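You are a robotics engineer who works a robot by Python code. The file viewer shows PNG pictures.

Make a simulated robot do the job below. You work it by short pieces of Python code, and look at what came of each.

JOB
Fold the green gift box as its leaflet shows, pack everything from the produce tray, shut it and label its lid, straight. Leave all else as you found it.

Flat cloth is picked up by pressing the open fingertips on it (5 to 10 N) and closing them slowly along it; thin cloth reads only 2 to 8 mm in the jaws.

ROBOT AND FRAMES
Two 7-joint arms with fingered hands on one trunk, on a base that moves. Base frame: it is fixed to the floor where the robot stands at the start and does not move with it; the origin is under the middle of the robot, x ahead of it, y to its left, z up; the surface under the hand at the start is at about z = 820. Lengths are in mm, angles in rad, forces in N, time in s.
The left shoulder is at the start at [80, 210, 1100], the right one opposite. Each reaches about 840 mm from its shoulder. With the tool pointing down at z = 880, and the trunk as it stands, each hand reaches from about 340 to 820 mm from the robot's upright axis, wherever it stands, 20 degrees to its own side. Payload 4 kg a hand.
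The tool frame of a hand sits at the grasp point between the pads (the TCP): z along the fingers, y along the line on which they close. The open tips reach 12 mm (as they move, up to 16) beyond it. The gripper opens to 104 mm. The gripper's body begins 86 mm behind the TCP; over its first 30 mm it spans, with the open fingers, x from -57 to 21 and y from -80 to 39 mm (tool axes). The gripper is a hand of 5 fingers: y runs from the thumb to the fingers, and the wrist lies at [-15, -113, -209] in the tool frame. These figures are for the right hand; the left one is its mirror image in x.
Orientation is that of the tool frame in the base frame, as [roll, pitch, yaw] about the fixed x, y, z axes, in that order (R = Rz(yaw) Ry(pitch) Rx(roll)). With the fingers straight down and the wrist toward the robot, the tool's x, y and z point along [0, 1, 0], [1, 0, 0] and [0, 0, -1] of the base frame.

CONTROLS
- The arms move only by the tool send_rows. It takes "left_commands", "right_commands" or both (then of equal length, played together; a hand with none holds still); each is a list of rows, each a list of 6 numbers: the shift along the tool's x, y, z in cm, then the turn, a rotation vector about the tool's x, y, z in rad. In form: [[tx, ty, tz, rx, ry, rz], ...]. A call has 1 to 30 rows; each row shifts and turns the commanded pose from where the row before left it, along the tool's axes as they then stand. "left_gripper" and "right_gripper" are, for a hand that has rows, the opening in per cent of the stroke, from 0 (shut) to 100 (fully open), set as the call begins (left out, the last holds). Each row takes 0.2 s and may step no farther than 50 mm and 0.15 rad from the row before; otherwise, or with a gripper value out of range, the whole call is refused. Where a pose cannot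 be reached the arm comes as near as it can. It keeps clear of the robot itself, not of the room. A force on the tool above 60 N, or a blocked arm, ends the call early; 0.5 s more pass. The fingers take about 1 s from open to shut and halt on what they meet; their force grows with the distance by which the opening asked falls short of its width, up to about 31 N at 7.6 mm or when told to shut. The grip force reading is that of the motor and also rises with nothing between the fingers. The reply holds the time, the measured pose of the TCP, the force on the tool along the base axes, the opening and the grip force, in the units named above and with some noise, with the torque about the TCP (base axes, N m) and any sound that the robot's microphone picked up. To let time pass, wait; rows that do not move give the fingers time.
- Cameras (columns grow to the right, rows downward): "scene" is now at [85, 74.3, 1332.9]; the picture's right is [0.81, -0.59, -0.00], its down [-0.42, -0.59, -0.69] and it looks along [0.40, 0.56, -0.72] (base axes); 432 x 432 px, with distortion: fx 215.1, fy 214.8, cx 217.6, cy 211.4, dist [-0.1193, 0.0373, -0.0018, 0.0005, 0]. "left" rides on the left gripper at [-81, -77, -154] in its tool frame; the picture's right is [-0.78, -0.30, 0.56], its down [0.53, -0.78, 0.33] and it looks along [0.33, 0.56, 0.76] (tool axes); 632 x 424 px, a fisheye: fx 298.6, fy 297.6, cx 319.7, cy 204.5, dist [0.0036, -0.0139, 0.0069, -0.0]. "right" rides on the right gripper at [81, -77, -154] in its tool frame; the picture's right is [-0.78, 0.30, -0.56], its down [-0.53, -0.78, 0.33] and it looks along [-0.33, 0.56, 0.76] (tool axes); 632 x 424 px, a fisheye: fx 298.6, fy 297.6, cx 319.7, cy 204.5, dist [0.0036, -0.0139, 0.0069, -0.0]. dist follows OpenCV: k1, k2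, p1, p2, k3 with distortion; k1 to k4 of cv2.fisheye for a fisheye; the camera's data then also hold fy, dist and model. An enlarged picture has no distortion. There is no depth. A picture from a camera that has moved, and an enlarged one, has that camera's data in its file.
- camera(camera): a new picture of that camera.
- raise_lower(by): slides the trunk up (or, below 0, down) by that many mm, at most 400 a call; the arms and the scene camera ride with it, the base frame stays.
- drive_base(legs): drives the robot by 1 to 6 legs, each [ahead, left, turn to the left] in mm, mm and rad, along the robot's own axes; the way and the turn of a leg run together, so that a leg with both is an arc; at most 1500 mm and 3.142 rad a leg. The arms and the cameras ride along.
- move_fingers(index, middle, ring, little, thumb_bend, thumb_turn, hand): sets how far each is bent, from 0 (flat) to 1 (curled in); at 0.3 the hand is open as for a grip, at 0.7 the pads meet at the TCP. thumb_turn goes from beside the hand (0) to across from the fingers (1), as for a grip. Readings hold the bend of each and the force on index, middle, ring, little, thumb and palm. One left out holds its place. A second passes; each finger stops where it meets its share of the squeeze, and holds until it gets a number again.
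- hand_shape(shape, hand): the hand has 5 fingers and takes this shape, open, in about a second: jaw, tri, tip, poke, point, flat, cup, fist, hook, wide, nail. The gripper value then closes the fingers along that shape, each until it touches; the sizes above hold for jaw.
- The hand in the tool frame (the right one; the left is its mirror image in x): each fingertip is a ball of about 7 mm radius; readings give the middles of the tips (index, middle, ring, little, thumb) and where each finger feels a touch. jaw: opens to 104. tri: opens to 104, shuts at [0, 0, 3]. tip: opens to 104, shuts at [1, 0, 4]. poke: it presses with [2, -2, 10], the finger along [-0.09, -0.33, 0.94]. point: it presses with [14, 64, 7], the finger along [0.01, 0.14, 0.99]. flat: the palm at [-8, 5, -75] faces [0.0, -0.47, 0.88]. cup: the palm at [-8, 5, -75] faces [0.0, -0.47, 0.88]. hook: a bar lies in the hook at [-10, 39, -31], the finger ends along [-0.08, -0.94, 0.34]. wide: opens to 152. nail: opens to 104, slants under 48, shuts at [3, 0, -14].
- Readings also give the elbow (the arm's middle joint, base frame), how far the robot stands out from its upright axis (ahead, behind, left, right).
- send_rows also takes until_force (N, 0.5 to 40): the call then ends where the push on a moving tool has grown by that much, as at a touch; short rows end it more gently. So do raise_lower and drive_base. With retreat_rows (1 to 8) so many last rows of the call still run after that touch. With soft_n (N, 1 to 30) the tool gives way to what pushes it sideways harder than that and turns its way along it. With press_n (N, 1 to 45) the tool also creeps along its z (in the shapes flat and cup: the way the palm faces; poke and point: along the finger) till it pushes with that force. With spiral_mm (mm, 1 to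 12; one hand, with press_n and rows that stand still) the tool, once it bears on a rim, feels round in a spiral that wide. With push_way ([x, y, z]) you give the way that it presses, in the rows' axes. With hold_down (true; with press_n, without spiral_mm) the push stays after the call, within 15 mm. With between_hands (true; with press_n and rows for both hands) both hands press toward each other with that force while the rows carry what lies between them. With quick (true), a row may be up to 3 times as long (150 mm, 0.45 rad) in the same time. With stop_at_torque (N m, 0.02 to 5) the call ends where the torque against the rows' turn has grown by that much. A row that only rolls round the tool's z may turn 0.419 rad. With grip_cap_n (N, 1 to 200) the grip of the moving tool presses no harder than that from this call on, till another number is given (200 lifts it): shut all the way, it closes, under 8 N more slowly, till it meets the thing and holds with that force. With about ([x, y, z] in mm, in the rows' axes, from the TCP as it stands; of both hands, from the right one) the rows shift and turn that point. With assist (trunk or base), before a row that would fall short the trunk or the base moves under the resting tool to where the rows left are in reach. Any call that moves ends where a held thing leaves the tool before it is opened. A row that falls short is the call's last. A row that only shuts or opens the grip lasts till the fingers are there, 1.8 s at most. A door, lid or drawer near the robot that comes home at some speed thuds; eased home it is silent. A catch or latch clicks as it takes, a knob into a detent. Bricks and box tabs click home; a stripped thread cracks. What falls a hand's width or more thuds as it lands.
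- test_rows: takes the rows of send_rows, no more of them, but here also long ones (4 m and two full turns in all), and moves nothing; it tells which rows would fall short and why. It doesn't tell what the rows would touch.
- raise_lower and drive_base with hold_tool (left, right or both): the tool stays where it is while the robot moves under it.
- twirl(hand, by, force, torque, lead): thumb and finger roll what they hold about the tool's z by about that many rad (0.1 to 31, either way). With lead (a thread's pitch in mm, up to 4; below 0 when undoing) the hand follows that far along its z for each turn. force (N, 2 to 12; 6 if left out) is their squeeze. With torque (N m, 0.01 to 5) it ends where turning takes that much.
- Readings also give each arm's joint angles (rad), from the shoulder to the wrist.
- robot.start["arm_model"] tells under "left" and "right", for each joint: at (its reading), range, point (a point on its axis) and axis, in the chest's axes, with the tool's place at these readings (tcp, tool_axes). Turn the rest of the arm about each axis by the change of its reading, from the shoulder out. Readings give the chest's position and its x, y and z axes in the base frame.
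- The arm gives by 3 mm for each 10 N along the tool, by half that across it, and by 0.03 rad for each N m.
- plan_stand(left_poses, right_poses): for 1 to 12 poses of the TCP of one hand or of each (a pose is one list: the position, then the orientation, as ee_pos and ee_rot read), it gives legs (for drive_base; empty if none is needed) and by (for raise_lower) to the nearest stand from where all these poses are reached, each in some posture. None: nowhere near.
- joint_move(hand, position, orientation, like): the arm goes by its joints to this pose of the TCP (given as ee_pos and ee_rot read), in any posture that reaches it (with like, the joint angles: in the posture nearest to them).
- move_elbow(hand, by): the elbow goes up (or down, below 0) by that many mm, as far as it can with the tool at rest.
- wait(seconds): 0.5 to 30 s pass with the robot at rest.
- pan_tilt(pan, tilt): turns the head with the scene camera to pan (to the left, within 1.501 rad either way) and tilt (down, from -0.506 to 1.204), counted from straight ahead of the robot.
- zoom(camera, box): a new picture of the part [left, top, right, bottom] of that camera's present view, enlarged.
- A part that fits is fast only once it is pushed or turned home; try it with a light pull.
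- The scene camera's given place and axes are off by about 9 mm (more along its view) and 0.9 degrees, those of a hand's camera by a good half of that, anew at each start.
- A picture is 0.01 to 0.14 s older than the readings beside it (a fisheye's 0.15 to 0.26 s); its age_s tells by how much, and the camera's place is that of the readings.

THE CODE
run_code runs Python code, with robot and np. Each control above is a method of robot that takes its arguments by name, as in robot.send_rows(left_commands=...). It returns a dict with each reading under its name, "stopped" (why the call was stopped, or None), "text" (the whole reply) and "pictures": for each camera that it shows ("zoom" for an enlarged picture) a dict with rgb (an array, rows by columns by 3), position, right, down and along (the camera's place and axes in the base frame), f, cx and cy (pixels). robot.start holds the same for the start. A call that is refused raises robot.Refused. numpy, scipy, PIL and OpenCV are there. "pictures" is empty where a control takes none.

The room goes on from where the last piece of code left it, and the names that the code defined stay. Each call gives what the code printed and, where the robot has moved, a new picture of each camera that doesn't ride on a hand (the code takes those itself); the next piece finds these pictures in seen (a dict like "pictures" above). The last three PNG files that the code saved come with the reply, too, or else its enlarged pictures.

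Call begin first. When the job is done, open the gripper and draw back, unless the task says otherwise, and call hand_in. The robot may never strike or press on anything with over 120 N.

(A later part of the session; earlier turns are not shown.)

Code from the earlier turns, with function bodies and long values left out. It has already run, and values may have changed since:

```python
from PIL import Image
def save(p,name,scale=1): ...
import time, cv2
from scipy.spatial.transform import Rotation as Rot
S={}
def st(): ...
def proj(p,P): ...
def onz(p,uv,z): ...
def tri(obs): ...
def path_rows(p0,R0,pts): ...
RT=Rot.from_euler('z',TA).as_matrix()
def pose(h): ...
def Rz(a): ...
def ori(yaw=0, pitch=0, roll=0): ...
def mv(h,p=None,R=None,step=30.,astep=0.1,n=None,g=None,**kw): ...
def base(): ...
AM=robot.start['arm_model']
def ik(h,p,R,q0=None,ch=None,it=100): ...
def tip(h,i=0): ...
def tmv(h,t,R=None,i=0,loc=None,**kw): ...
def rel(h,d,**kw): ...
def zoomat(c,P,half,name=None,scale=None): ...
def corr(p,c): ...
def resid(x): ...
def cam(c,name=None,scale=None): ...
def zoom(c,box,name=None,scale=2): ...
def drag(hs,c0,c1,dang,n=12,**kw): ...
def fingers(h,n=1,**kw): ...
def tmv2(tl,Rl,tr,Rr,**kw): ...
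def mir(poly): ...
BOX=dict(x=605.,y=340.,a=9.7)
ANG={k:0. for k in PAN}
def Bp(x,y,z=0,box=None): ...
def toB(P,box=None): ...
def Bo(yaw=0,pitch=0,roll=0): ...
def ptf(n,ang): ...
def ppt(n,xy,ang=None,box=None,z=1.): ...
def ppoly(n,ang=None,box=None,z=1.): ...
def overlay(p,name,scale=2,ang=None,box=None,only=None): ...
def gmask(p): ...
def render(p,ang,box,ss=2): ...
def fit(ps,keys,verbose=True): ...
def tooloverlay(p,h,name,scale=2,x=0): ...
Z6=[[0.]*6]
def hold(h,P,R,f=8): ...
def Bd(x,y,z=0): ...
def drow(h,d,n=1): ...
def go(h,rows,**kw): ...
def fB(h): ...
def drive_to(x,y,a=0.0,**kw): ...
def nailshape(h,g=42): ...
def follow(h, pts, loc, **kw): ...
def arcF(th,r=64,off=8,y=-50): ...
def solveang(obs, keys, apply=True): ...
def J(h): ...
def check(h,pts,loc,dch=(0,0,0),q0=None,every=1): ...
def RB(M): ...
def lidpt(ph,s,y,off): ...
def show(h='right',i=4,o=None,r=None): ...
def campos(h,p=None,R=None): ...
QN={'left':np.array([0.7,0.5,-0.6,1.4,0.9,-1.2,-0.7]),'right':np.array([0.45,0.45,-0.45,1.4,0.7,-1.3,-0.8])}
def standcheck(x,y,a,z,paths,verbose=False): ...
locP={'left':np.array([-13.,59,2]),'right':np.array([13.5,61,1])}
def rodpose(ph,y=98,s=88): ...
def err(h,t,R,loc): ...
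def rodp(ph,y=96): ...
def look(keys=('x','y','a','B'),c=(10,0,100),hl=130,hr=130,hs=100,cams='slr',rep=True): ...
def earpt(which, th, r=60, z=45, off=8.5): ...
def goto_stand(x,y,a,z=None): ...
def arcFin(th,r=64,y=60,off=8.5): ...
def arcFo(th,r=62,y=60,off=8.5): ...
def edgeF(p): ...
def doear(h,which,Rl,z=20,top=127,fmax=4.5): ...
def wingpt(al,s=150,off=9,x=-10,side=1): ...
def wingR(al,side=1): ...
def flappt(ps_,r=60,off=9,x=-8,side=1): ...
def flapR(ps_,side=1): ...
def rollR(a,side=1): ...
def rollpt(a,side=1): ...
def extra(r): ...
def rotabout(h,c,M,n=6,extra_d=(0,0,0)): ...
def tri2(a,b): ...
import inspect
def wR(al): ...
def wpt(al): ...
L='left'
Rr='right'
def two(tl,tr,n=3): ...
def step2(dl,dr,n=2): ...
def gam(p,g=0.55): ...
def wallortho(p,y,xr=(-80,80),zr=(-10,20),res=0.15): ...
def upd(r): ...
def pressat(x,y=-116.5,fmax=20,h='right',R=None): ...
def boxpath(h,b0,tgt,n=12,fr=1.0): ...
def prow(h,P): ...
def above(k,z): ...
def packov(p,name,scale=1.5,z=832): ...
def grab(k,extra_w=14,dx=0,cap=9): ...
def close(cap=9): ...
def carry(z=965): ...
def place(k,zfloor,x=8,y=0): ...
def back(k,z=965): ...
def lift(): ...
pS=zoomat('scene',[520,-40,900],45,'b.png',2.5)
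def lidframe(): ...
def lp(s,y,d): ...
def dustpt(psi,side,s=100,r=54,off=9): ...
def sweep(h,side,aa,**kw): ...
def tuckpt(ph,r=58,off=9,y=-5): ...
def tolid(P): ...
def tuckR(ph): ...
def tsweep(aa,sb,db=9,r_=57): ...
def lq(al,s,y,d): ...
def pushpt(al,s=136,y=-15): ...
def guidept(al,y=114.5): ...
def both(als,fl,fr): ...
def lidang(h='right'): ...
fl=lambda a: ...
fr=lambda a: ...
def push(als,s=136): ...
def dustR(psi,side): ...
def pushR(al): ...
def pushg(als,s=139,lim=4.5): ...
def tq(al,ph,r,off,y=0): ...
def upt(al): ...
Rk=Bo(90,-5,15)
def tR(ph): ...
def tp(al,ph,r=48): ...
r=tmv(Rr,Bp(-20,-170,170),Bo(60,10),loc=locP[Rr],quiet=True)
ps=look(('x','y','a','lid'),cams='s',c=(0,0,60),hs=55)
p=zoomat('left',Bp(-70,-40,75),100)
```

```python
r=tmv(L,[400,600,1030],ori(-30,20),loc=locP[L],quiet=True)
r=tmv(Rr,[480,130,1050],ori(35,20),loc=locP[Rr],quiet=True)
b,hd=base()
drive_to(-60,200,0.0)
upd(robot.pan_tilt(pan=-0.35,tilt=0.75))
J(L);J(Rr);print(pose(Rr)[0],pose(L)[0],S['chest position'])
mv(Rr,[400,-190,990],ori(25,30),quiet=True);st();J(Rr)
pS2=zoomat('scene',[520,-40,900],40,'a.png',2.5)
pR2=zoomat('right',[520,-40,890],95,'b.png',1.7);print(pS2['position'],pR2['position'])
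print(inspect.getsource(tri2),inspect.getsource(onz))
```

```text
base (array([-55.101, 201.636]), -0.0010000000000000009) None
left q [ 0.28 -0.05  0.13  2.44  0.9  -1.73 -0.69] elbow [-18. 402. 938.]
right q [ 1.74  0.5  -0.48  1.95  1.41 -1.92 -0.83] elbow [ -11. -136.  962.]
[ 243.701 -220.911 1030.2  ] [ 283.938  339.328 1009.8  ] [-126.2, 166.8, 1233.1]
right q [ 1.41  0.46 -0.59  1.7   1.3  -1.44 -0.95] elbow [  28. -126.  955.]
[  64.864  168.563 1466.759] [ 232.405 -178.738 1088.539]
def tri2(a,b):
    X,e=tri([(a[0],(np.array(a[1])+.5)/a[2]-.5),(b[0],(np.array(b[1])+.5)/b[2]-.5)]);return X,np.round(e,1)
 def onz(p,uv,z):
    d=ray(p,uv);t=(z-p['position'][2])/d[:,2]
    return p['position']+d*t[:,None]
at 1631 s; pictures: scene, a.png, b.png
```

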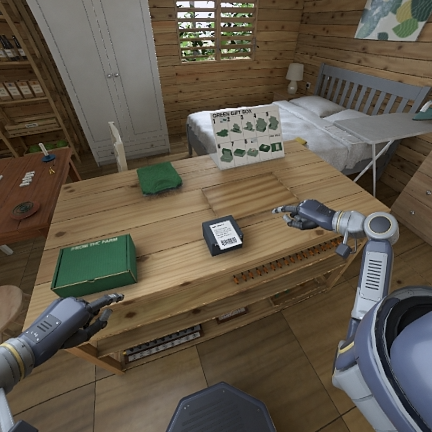

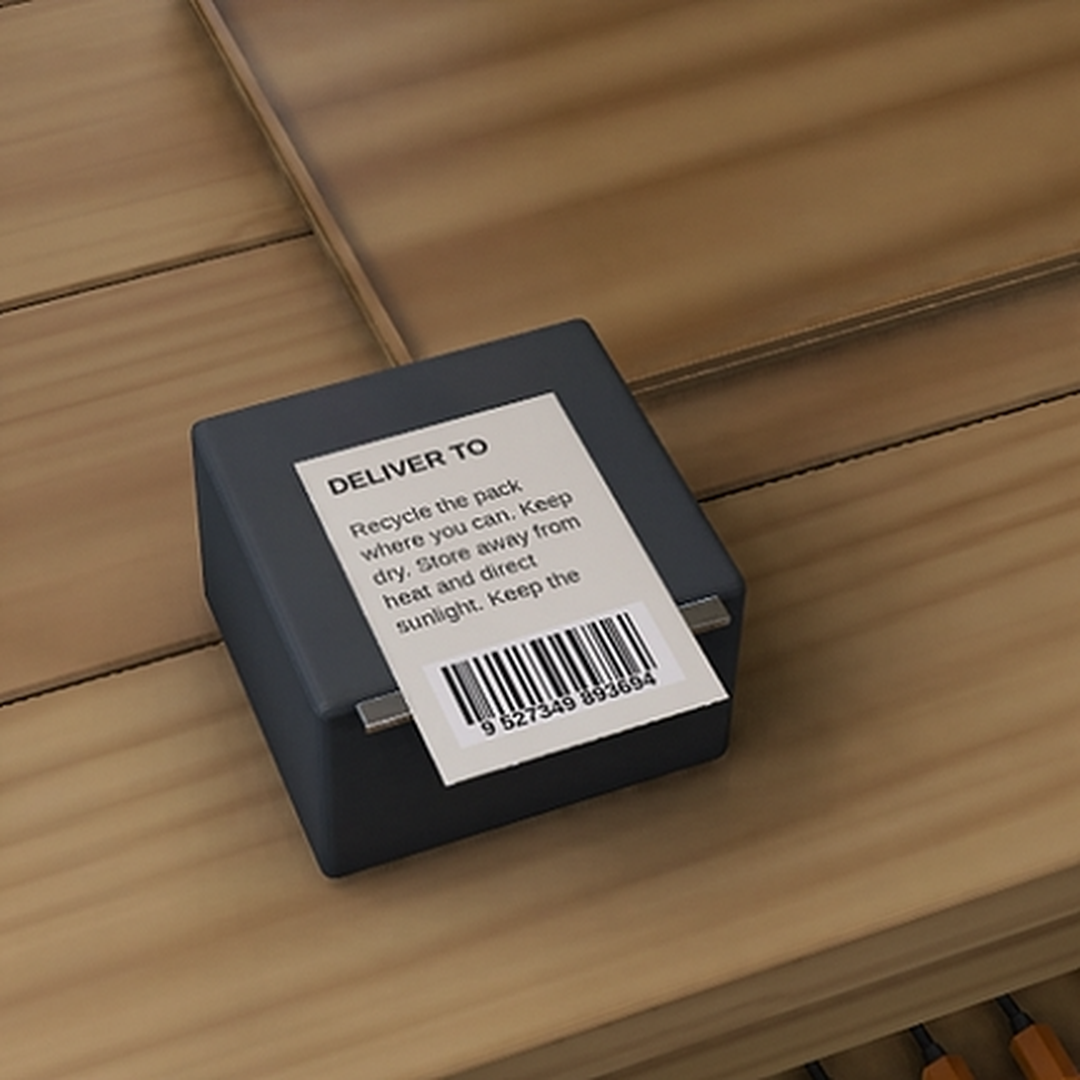

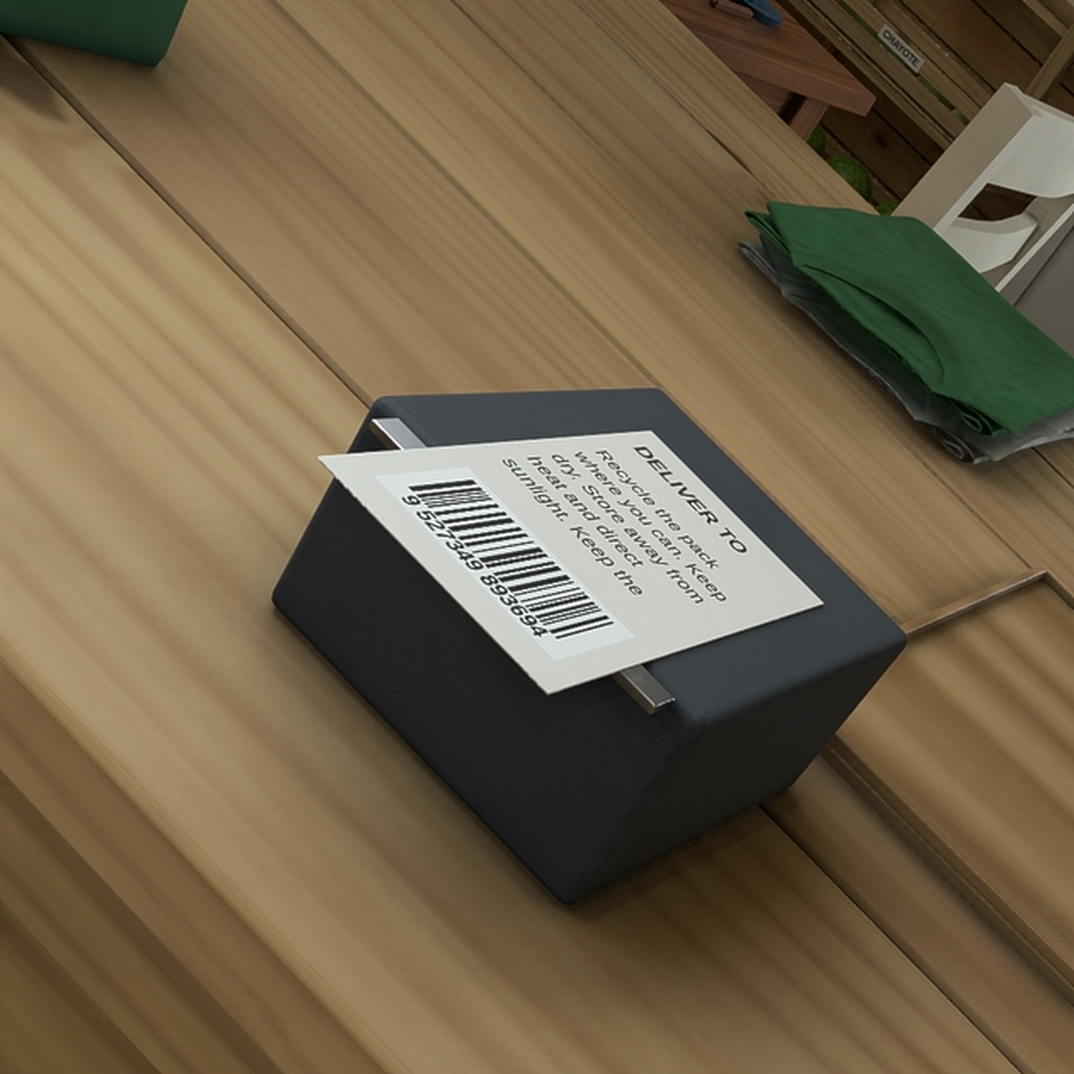

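```python
cS2=[(293,462),(553,392),(730,698),(445,786)];cR2=[(651,431),(824,603),(548,694),(317,457)];cS=[(435,348),(713,413),(563,788),(260,707)]
LB=[]
for a_,b_,c_ in zip(cS2,cR2,cS):
    X,e=tri([(pS2,(np.array(a_)+.5)/2.5-.5),(pR2,(np.array(b_)+.5)/1.7-.5),(pS,(np.array(c_)+.5)/2.5-.5)]);LB.append(X);print(X.round(1),np.round(e,1))
LB=np.array(LB);print(np.linalg.norm(LB-np.roll(LB,1,0),axis=1).round(1))
print('bar',tri2((pS2,(365,728),2.5),(pR2,(378,420),1.7)),tri2((pS2,(731,620),2.5),(pR2,(653,709),1.7)))
print('body',tri2((pS2,(330,878),2.5),(pR2,(273,600),1.7)),tri2((pS2,(727,756),2.5),(pR2,(568,904),1.7)))
for sh in('tri','jaw','tip'):
    upd(robot.hand_shape(shape=sh,hand=Rr))
    for g in (30,0):
        mv(Rr,n=5,g=g,quiet=True);print(sh,g,S['right_gripper_width'],np.array(S['right_fingertips']).round(1).tolist(),S['right_finger forces'])
p=zoomat('right',pose(Rr)[0],90,'c.png',1.3)
```

```text
[573.6   9.6 893.6] [0.7 1.2 1.5]
[573.9 -67.2 893.9] [0.4 1.1 1.4]
[458.8 -67.6 893.3] [0.6 0.9 1.2]
[458.5   9.5 892.8] [0.6 0.8 1. ]
[115.   76.9 115.1  77.1]
bar (array([484.443,  20.766, 891.047]), array([0.3, 0.3])) (array([483.699, -80.245, 890.984]), array([0.2, 0.2]))
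body (array([492.757,  28.377, 817.773]), array([0.3, 0.3])) (array([492.671, -89.711, 818.437]), array([0.3, 0.3]))
tri 30 32.3 [[8.6, 22.4, 3.9], [-9.2, 23.0, 3.9], [-24.7, -7.2, -55.0], [-36.2, -8.1, -61.5], [0.1, -23.3, 2.9]] [0.0, 0.1, 0.0, 0.1, 0.0, 0.0]
tri 0 0.1 [[9.2, 2.2, 3.9], [-8.6, 0.2, 1.9], [-24.9, -7.1, -61.7], [-35.9, -6.7, -68.2], [0.2, 0.0, 0.0]] [0.0, 0.0, 0.1, 0.1, 0.1, 0.0]
jaw 30 32.4 [[5.6, 23.0, 3.8], [-11.7, 21.8, 3.5], [-28.3, 23.1, -0.2], [-43.0, 25.2, -12.3], [-0.1, -23.6, 3.4]] [0.1, 0.0, 0.1, 0.0, 0.0, 0.0]
jaw 0 0.0 [[7.0, 3.1, 3.9], [-11.0, 0.6, 3.3], [-27.6, 3.7, 1.1], [-42.9, 6.8, -11.6], [-1.0, 1.0, 0.2]] [0.0, 0.0, 0.0, 0.0, 0.1, 0.0]
tip 30 30.5 [[-1.3, 23.2, 4.1], [-9.8, -3.9, -46.7], [-25.0, -7.3, -55.6], [-37.7, -8.1, -61.4], [0.5, -22.7, 2.8]] [0.0, 0.0, 0.0, 0.0, 0.0, 0.0]
tip 0 0.0 [[4.6, -14.0, -4.7], [-9.3, -1.7, -54.2], [-24.7, -6.1, -62.3], [-36.1, -6.6, -67.8], [-5.5, 7.5, -2.7]] [0.0, 0.1, 0.0, 0.1, 0.0, 0.0]
at 1649 s; pictures: scene, c.png
```

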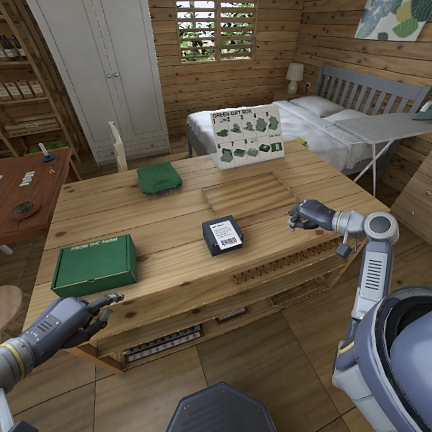

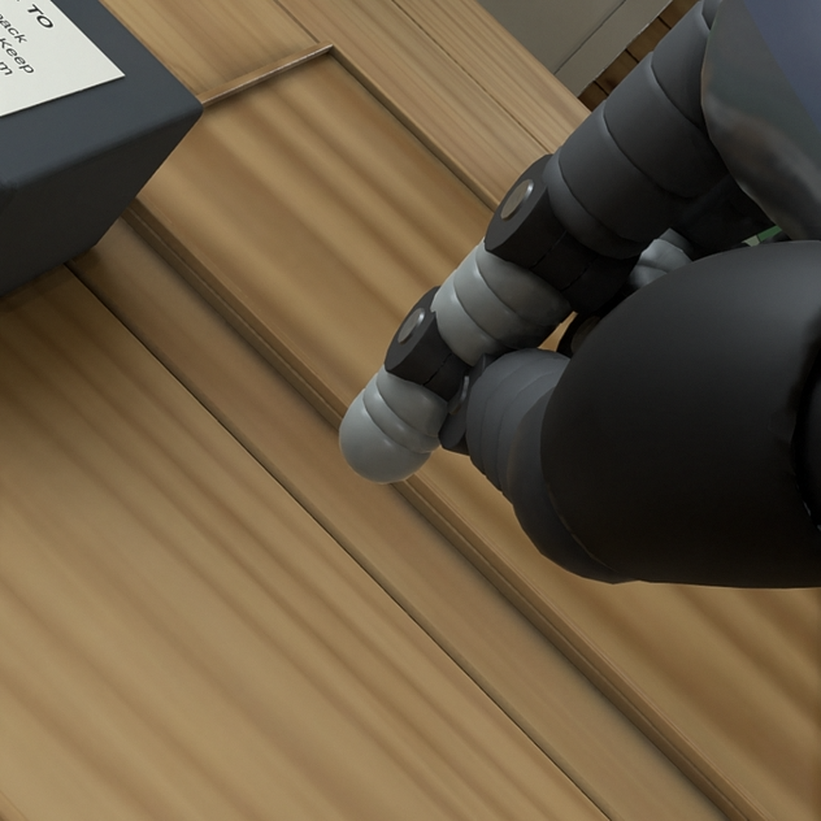

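```python
upd(robot.hand_shape(shape='tri',hand=Rr));mv(Rr,n=5,g=32,quiet=True)
Z3=np.zeros(3)
pP=[([400,-29,895],ori(0,90)),([466.5,-29,895],ori(0,90)),([440,-29,960],ori(0,75))]
pQ=[(Bp(-45,-20,160),Bo(0,65)),(Bp(-45,-20,120),Bo(0,65)),(Bp(-90,-20,120),Bo(0,65))]
pH=[(Bp(50,-20,130),Bo(-80,0)),(Bp(50,-20,86),Bo(-80,0))]
for x,y,a,z in[(-55,200,0,1230),(-55,200,0,1130),(-120,200,0,1130),(-120,150,0,1130),(-180,150,0,1100),(-120,250,0,1130)]:
    print('pick',x,y,a,z,[float(v) for v in standcheck(x,y,a,z,[('right',pP,Z3)])])
for x,y,a,z in[(-50,550,0,1180),(-50,500,-0.2,1180),(0,550,-0.2,1180),(-20,550,-0.4,1180),(-60,600,-0.3,1180),(-20,600,-0.2,1130),(-20,480,-0.4,1180)]:
    print('place',x,y,a,z,[float(v) for v in standcheck(x,y,a,z,[('right',pQ,Z3),('left',pH,locP[L])])])
standcheck(-120,200,0,1130,[('right',pP,Z3)],verbose=True)
```

```text
pick -55 200 0 1230 [0.2, 0.02]
pick -55 200 0 1130 [0.1, 0.18]
pick -120 200 0 1130 [0.2, 0.02]
pick -120 150 0 1130 [6.8, 0.02]
pick -180 150 0 1100 [87.5, 0.02]
pick -120 250 0 1130 [0.3, 0.02]
place -50 550 0 1180 [0.1, 0.66, 15.9, 0.02]
place -50 500 -0.2 1180 [0.2, 0.89, 0.1, 0.56]
place 0 550 -0.2 1180 [0.2, 0.7, 0.0, 0.57]
place -20 550 -0.4 1180 [0.2, 0.8, 0.0, 0.49]
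place -60 600 -0.3 1180 [0.1, 0.66, 0.2, 0.39]
place -20 600 -0.2 1130 [0.2, 0.59, 0.1, 0.58]
place -20 480 -0.4 1180 [0.2, 0.96, 0.0, 0.39]
right err 0 0.0 [ 0.98 -0.2  -0.66  1.47  2.73 -0.94 -2.79] elbow [-91.  43. 839.] wrist [191. -44. 782.]
right err 0 0.0 [-0.72  0.11  0.94  1.27  2.84 -0.9  -2.89] elbow [-33.  16. 831.] wrist [257. -44. 782.]
right err 0 0.0 [-0.49 -0.09  0.58  1.82  2.84 -0.22 -2.77] elbow [-83. -22. 832.] wrist [209. -44. 905.]
at 1652 s; pictures: scene
```

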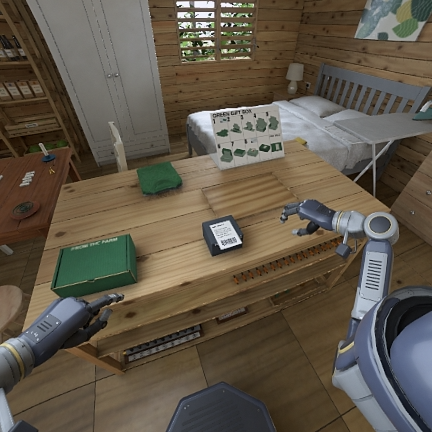

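```python
print(robot.start['arm_model']['right']['range'] if 'range' in robot.start['arm_model']['right'] else AM['right']['range'])
st();J(Rr);J(L);print(pose(Rr),pose(L),base(),S['chest position'])
p=cam('scene','a.png');z=zoomat('scene',[520,-29,893],50,'b.png')
q=cam('right','c.png')
```

```text
[[-1.8675, 1.8675], [-1.15192, 2.16421], [-2.56563, 2.56563], [0.03491, 2.56563], [-2.86234, 2.86234], [-2.00713, 2.00713], [-3.00197, 3.00197]]
right q [ 1.41  0.46 -0.59  1.7   1.3  -1.44 -0.95] elbow [  28. -126.  955.]
left q [ 0.28 -0.05  0.13  2.44  0.9  -1.73 -0.69] elbow [-18. 402. 938.]
(array([ 399.226, -191.514,  991.6  ]), array([[-0.422,  0.785,  0.453],
       [ 0.907,  0.366,  0.209],
       [-0.002,  0.499, -0.867]])) (array([ 283.938,  339.328, 1009.8  ]), array([[ 0.682,  0.685,  0.255],
       [ 0.731, -0.64 , -0.236],
       [ 0.002,  0.347, -0.938]])) (array([-55.136, 201.543]), -0.0010000000000000009) [-124.7, 168.0, 1232.1]
at 1652 s; pictures: scene, a.png, b.png, c.png
```

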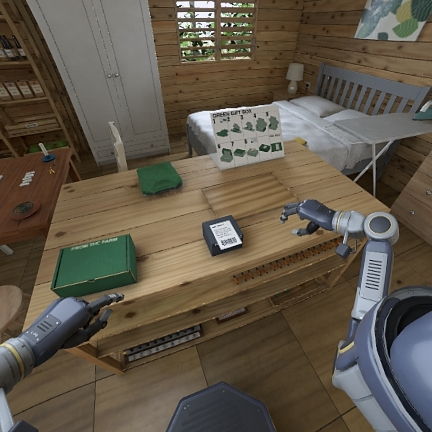

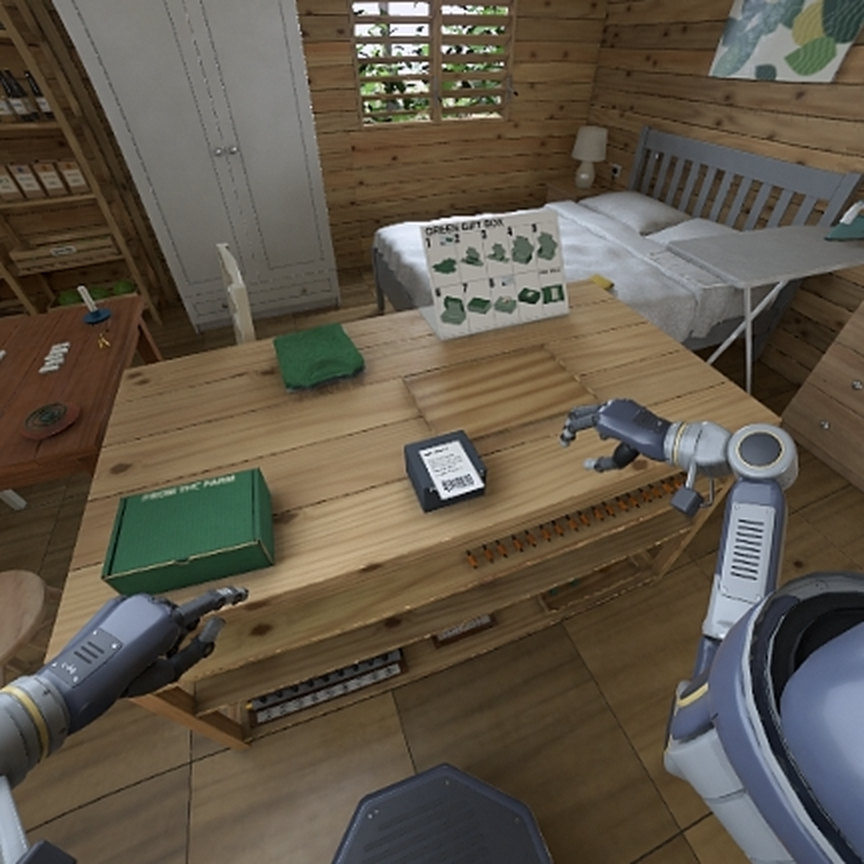

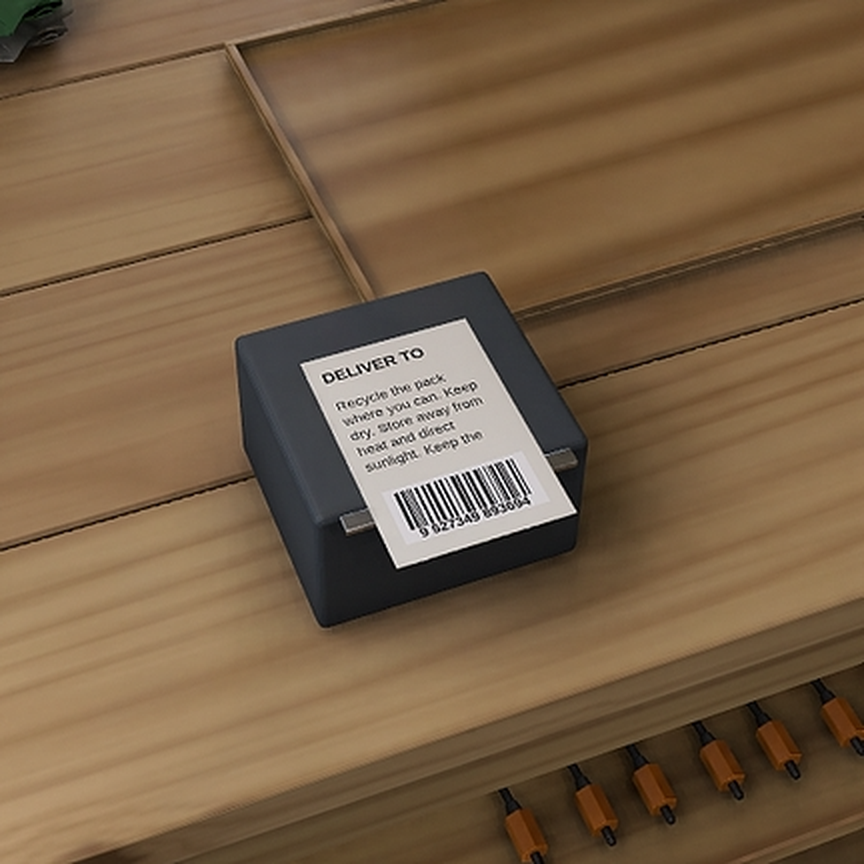

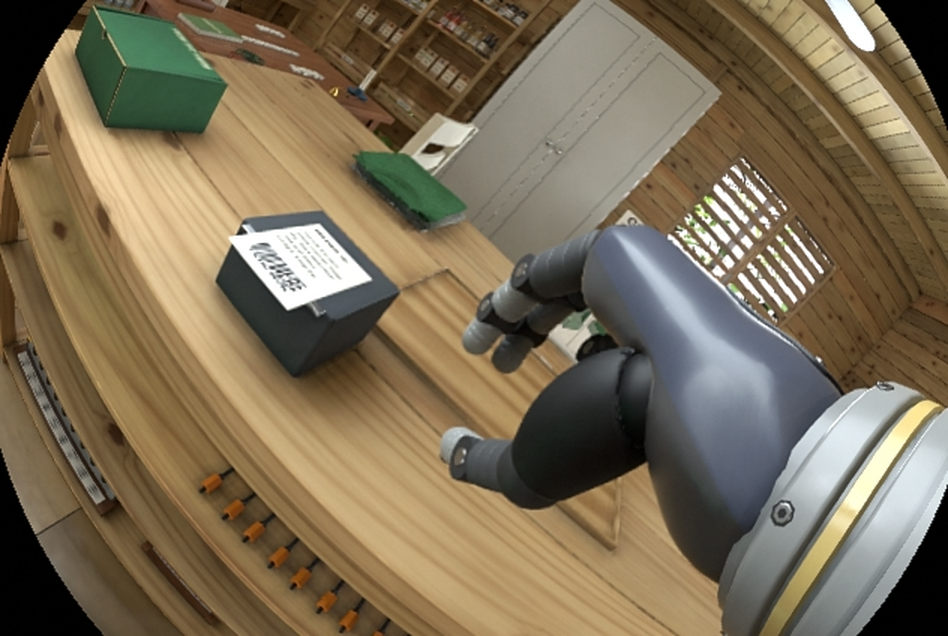

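```python
z=zoom('scene',[205,98,295,188],'a.png',2.5)
z=zoom('scene',[240,128,290,178],'b.png',2)
print(pP,pQ,pH)
```

```text
[([400, -29, 895], array([[ 0.,  0.,  1.],
       [ 1.,  0.,  0.],
       [ 0.,  1., -0.]])), ([466.5, -29, 895], array([[ 0.,  0.,  1.],
       [ 1.,  0.,  0.],
       [ 0.,  1., -0.]])), ([440, -29, 960], array([[ 0.   ,  0.259,  0.966],
       [ 1.   ,  0.   ,  0.   ],
       [ 0.   ,  0.966, -0.259]]))] [(array([512.729, 394.974, 980.   ]), array([[ 0.046,  0.422,  0.905],
       [ 0.999, -0.019, -0.042],
       [ 0.   ,  0.906, -0.423]])), (array([512.729, 394.974, 940.   ]), array([[ 0.046,  0.422,  0.905],
       [ 0.999, -0.019, -0.042],
       [ 0.   ,  0.906, -0.423]])), (array([467.777, 397.048, 940.   ]), array([[ 0.046,  0.422,  0.905],
       [ 0.999, -0.019, -0.042],
       [ 0.   ,  0.906, -0.423]]))] [(array([607.628, 390.594, 950.   ]), array([[ 0.992,  0.128,  0.   ],
       [ 0.128, -0.992,  0.   ],
       [ 0.   ,  0.   , -1.   ]])), (array([607.628, 390.594, 906.   ]), array([[ 0.992,  0.128,  0.   ],
       [ 0.128, -0.992,  0.   ],
       [ 0.   ,  0.   , -1.   ]]))]
at 1652 s; pictures: a.png, b.png
```

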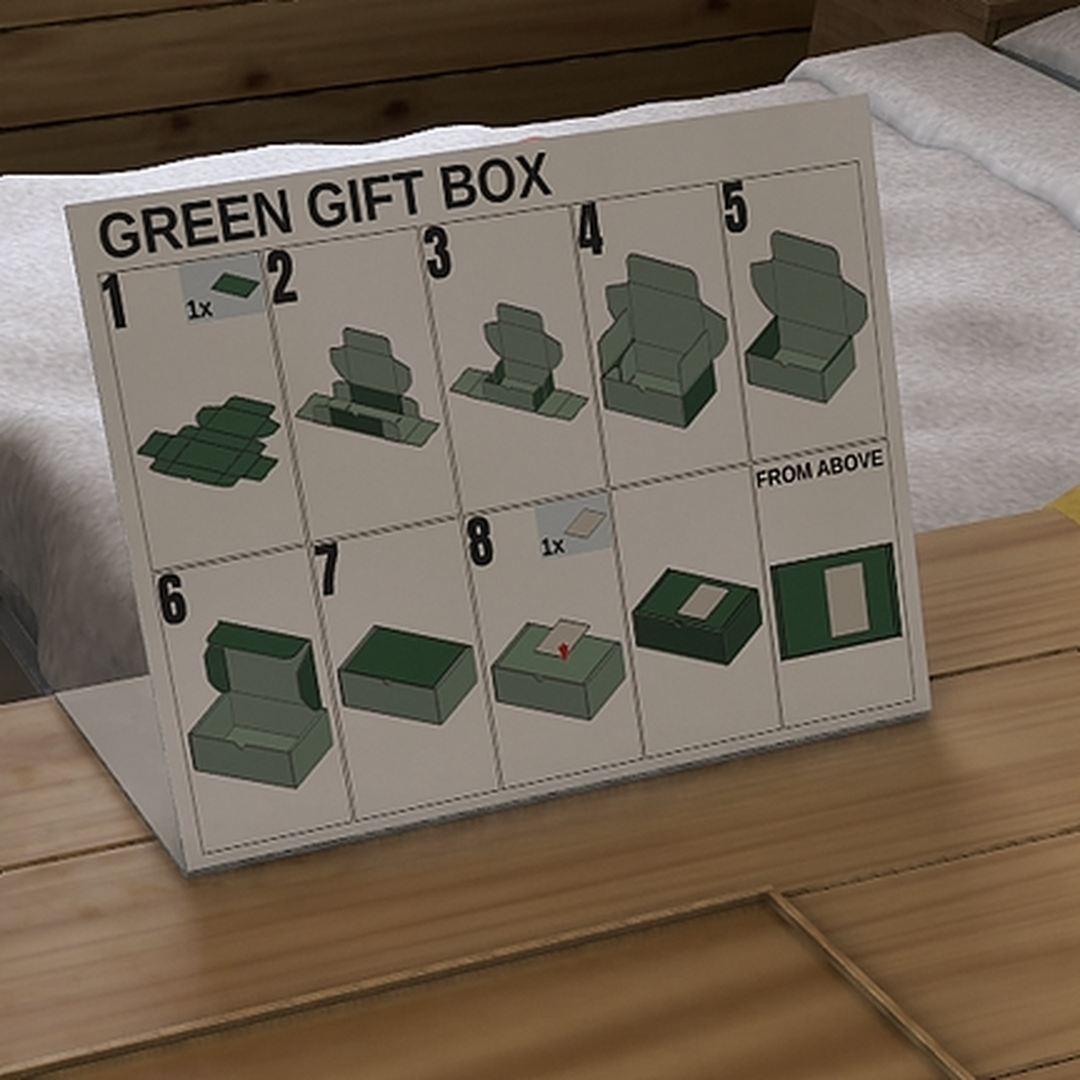

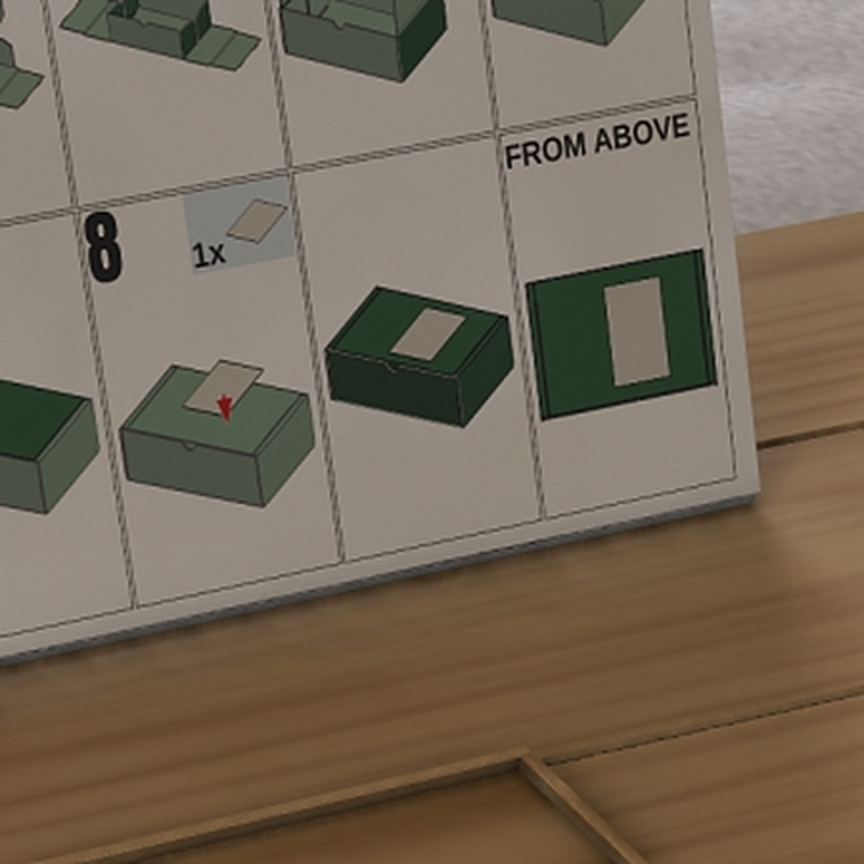

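```python
res=[]
QN0=dict(QN)
qs=np.array(S['right_joint angles'])
def tryp(x,y,a,z,yaw,pitch):
    ch=(np.array([x+2,y,z]),Rz(np.degrees(a)));q=qs.copy();rg=np.array(AM[Rr]['range']);we=0;wm=9
    pts=[([400,-120,960],ori(yaw,60)),([400,-29,895],ori(yaw,pitch)),([466.5,-29,895],ori(yaw,pitch)),([440,-29,960],ori(yaw,pitch-15))]
    out=[]
    for t,R in pts:
        q,e,ea,P=ik(Rr,np.array(t,float),R,q,ch,it=80)
        m=np.minimum(q-rg[:,0],rg[:,1]-q);we=max(we,e+3*ea);wm=min(wm,m.min());out.append((q.round(2),P[3].round(0)))
    return we,wm,out
for x in (-150,-100,-55,0):
  for y in (100,200,300):
    for z in (1050,1130,1230):
      for yaw in (0,15):
        we,wm,o=tryp(x,y,0,z,yaw,90)
        if we<2: res.append((round(wm,2),x,y,z,yaw,o[2]))
res.sort(key=lambda r:-r[0])
for r in res[:20]: print(r)
print(S['chest position'],S.get('stands out'),[k for k in S])
```

```text
(np.float64(0.55), -150, 100, 1130, 0, (array([-0.14,  0.19, -0.08,  1.14,  0.23,  0.9 , -0.27]), array([ -33., -107.,  832.])))
(np.float64(0.45), -55, 300, 1050, 15, (array([ 1.2 ,  0.11, -0.6 ,  1.52,  2.39, -1.  , -2.02]), array([ 20.,  70., 750.])))
(np.float64(0.42), -55, 200, 1050, 15, (array([ 1.45, -0.14, -0.99,  1.67,  2.28, -0.92, -2.14]), array([  2.,  40., 755.])))
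(np.float64(0.41), -150, 100, 1050, 0, (array([ 0.68,  0.34, -1.17,  1.42,  0.85,  0.78, -0.69]), array([  -8., -184.,  765.])))
(np.float64(0.41), -55, 300, 1050, 0, (array([ 1.44, -0.06, -0.87,  1.64,  2.45, -0.81, -2.3 ]), array([  6., 118., 751.])))
(np.float64(0.35), -100, 300, 1050, 15, (array([ 0.99,  0.24, -0.52,  1.39,  2.52, -0.92, -2.13]), array([  1.,  38., 754.])))
(np.float64(0.35), -55, 300, 1130, 15, (array([ 1.25,  0.12, -0.69,  1.25,  2.52, -1.18, -2.23]), array([ 20.,  65., 830.])))
(np.float64(0.31), 0, 300, 1050, 15, (array([ 1.43, -0.06, -0.62,  1.65,  2.23, -1.16, -1.85]), array([ 64., 121., 751.])))
(np.float64(0.3), -55, 300, 1130, 0, (array([ 1.54, -0.06, -0.96,  1.37,  2.56, -1.03, -2.48]), array([  8., 117., 831.])))
(np.float64(0.27), -150, 300, 1050, 15, (array([ 0.77,  0.37, -0.38,  1.21,  2.59, -0.9 , -2.23]), array([ -8.,  19., 764.])))
(np.float64(0.27), -55, 200, 1130, 15, (array([ 1.6 , -0.16, -1.07,  1.4 ,  2.35, -1.14, -2.32]), array([  9.,  46., 835.])))
(np.float64(0.26), -55, 100, 1130, 0, (array([ 1.55, -0.63, -0.98,  1.44,  2.22, -1.15, -2.75]), array([  5.,  74., 895.])))
(np.float64(0.26), 0, 200, 1050, 15, (array([ 1.61, -0.44, -0.8 ,  1.81,  1.98, -1.24, -1.93]), array([ 71., 129., 784.])))
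(np.float64(0.26), 0, 300, 1050, 0, (array([ 1.61, -0.3 , -0.74,  1.77,  2.15, -1.06, -2.04]), array([ 71., 191., 768.])))
(np.float64(0.25), 0, 100, 1130, 15, (array([ 1.62, -0.71, -0.73,  1.57,  1.87, -1.49, -2.3 ]), array([ 77.,  95., 911.])))
(np.float64(0.25), 0, 300, 1130, 15, (array([ 1.53, -0.05, -0.7 ,  1.38,  2.3 , -1.34, -2.06]), array([ 66., 119., 831.])))
(np.float64(0.24), -100, 100, 1050, 0, (array([-0.15,  0.02, -0.09,  1.59,  0.32,  0.64, -0.41]), array([ -33., -115.,  750.])))
(np.float64(0.24), -55, 100, 1130, 15, (array([ 1.63, -0.5 , -1.04,  1.44,  2.08, -1.22, -2.41]), array([ 17.,  41., 871.])))
(np.float64(0.24), -55, 200, 1050, 0, (array([ 1.55, -0.42, -1.01,  1.74,  2.21, -0.87, -2.39]), array([  5., 120., 780.])))
(np.float64(0.21), -100, 300, 1130, 15, (array([ 1.01,  0.25, -0.59,  1.11,  2.66, -1.12, -2.35]), array([  3.,  32., 835.])))
[-124.7, 168.0, 1232.1] [503.0, 270.0, 326.0, 552.0] ['stopped', 'time', 'left_ee_pos', 'left_ee_rot', 'left_wrist_force', 'left_ft_torque', 'left_gripper_width', 'left_gripper_force', 'left_shape', 'left_bend', 'left_finger forces', 'left_fingertips', 'left_joint angles', 'left_elbow', 'right_ee_pos', 'right_ee_rot', 'right_wrist_force', 'right_ft_torque', 'right_gripper_width', 'right_gripper_force', 'right_shape', 'right_bend', 'right_finger forces', 'right_fingertips', 'right_joint angles', 'right_elbow', 'trunk travel left (down, up)', 'robot x, y, heading', 'stands out', 'chest position', 'chest axes', 'head pan, tilt', "left joints allow a turn about the tool's z of", "right joints allow a turn about the tool's z of", 'left_mean force', 'right_mean force', 'right_touch', 'stopped in row 10 (right hand)', 'left_touch', 'stopped in row 9 (left hand)', 'stopped in row 8 (left hand)', 'stopped in row 8 (right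 hand)', 'left_still pressing with', 'stopped in row 6 (left hand)', 'stopped in row 6 (right hand)', 'right_still pressing with', 'right hand out of reach, approached as far as the arm can', 'stopped in row 7 (left hand)', 'stopped in row 7 (right hand)', 'stopped in row 5 (right hand)', 'stopped in row 5 (left hand)', 'stopped in row 4 (left hand)', 'stopped in row 4 (right hand)', 'left hand out of reach, approached as far as the arm can']
at 1652 s; pictures: none, as the robot has not moved
```

```python
def jm(h,p,R,like=None):
    kw={} if like is None else {'like':[float(x) for x in like]}
    r=upd(robot.joint_move(hand=h,position=[float(x) for x in RT@np.asarray(p,float)],orientation=[float(x) for x in Rot.from_matrix(RT@R).as_euler('xyz')],**kw))
    print(pose(h)[0].round(1),r['stopped']);J(h);return r
drive_to(-150,100,0)
print(pose(Rr)[0],pose(L)[0])
jm(Rr,[370,-50,1005],ori(0,85),like=[-0.1,0.19,-0.08,1.4,0.2,0.7,-0.25])
print(S['chest position'])
```

```text
base (array([-157.906,  100.253]), -0.0050000000000000044) None
[ 304.698 -291.632  992.7  ] [ 188.275  240.171 1010.9  ]
Traceback (most recent call last):
  File "code174", line 7, in <module>
    jm(Rr,[370,-50,1005],ori(0,85),like=[-0.1,0.19,-0.08,1.4,0.2,0.7,-0.25])
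    ~~^^^^^^^^^^^^^^^^^^^^^^^^^^^^^^^^^^^^^^^^^^^^^^^^^^^^^^^^^^^^^^^^^^^^^^
  File "code174", line 3, in jm
    r=upd(robot.joint_move(hand=h,position=[float(x) for x in RT@np.asarray(p,float)],orientation=[float(x) for x in Rot.from_matrix(RT@R).as_euler('xyz')],**kw))
          ~~~~~~~~~~~~~~~~^^^^^^^^^^^^^^^^^^^^^^^^^^^^^^^^^^^^^^^^^^^^^^^^^^^^^^^^^^^^^^^^^^^^^^^^^^^^^^^^^^^^^^^^^^^^^^^^^^^^^^^^^^^^^^^^^^^^^^^^^^^^^^^^^^^^^^^
Refused: it found no way there; nothing moved
at 1654 s; pictures: scene
```

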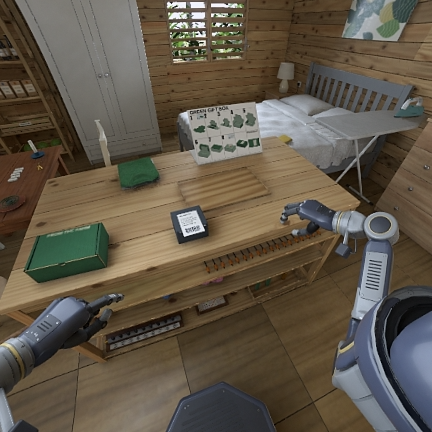

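```python
J(Rr)
for P,pt in [([370,-50,1005],85),([420,-50,1005],85),([400,-100,1005],60),([450,-100,1050],80)]:
    q,e,ea,Pp=ik(Rr,np.array(P,float),ori(0,pt),[-0.1,0.19,-0.08,1.4,0.2,0.7,-0.25])
    print(P,pt,q.round(2),round(e,1),Pp[3].round(0),Pp[5].round(0))
p0,R0=pose(Rr)
rows=path_rows(p0,R0,[([400,-120,1000],ori(0,50)),([400,-29,1000],ori(0,90)),([466,-29,1000],ori(0,90))])
print(robot.test_rows(right_commands=rows)['text'])
```

```text
right q [ 1.41  0.46 -0.59  1.7   1.3  -1.44 -0.95] elbow [ -69. -224.  956.]
[370, -50, 1005] 85 [-0.1  -0.16 -0.07  1.56  0.21  0.74 -0.26] 0.0 [-143. -117.  939.] [152. -65. 910.]
[420, -50, 1005] 85 [-0.09  0.01 -0.07  1.42  0.2   0.71 -0.24] 0.1 [ -95. -112.  932.] [202. -65. 910.]
[400, -100, 1005] 60 [-0.03 -0.11  0.05  1.86  0.26 -0.07 -0.25] 0.1 [-129. -110.  936.] [ 162. -115. 1011.]
[450, -100, 1050] 80 [ 0.07  0.08 -0.05  1.57 -0.03  0.39  0.04] 0.0 [ -73. -110.  932.] [ 224. -115.  975.]
every row is in reach
right fingertips at the last pose, as now bent (base frame): [[445.0, 147.0, 1023.0], [452.0, 130.0, 1024.0], [402.0, 94.0, 993.0], [400.0, 82.0, 992.0], [448.0, 138.0, 975.0]]
at 1654 s; pictures: scene
```

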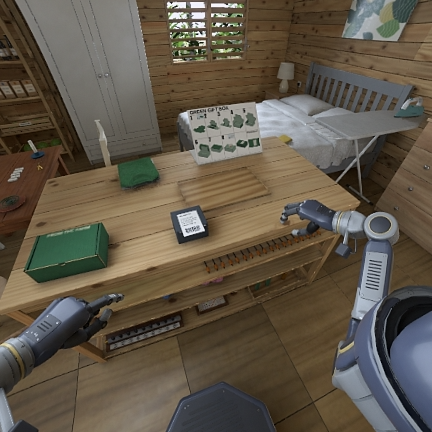

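```python
mv(Rr,[420,-150,1010],ori(0,50));J(Rr)
mv(Rr,[440,-60,1010],ori(0,75));J(Rr)
mv(Rr,[440,-29,1010],ori(0,90));J(Rr);print(pose(Rr))
```

```text
right pos [ 418.5 -148.3 1009.4] z [ 0.77  0.   -0.64] y [0.64 0.   0.77] F [-0.5 -0.2  0. ] w 33.6 ff [0.1, 0.0, 0.0, 0.0, 0.1, 0.0]
  >> right joints allow a turn about the tool's z of: [0.0, -5.236]
right q [ 0.96  0.06 -0.78  1.9   0.44 -0.45 -0.37] elbow [ -89. -119.  932.]
right pos [ 441.   -60.4 1010.4] z [ 0.97 -0.   -0.26] y [0.26 0.   0.97] F [-0.1  0.  -0.8] w 33.6 ff [0.0, 0.0, 0.0, 0.1, 0.0, 0.0]
  >> right joints allow a turn about the tool's z of: [3.142, 0.0]
right q [-1.24  0.04  1.17  1.56  0.15  0.38 -0.21] elbow [-91. -95. 934.]
right pos [ 438.2  -29.  1010.6] z [ 1.  0. -0.] y [0. 0. 1.] F [-1.   0.5 -0.2] w 33.6 ff [0.0, 0.0, 0.1, 0.0, 0.0, 0.1]
  >> right joints allow a turn about the tool's z of: [2.443, -2.443]
right q [-1.09  0.19  1.07  1.28 -0.11  0.84 -0.08] elbow [-70. -57. 936.]
(array([ 438.167,  -29.015, 1010.6  ]), array([[-0.   ,  0.001,  1.   ],
       [ 1.   ,  0.   ,  0.   ],
       [ 0.   ,  1.   , -0.001]]))
at 1662 s; pictures: scene
```

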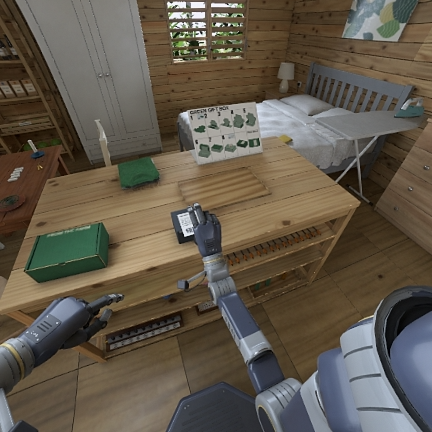

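```python
st()
pa=zoomat('right',[510,-29,893],90)
mv(Rr,[405,-29,1010],ori(0,90),quiet=True)
r=upd(robot.raise_lower(by=-70));print(r['stopped'],pose(Rr)[0],S['chest position'])
st();pb=zoomat('right',[510,-29,893],80);ps_=zoomat('scene',[510,-29,893],45)
def ovl(p,pts,name,scale=1.4):
    im=np.ascontiguousarray(p['rgb']).astype(np.uint8).copy()
    im=cv2.resize(im,None,fx=scale,fy=scale,interpolation=cv2.INTER_CUBIC)
    for u in proj(p,np.array(pts)): cv2.circle(im,(int((u[0]+.5)*scale),int((u[1]+.5)*scale)),3,(255,0,0),-1)
    Image.fromarray(im).save(name)
ovl(pa,LB,'a.png');ovl(pb,LB,'b.png');ovl(ps_,LB,'c.png',2)
print(pa['rgb'].shape)
```

```text
None [407.171 -31.879 942.1  ] [-180.2, 40.6, 1163.0]
(632, 632, 3)
at 1665 s; pictures: scene, a.png, b.png, c.png
```

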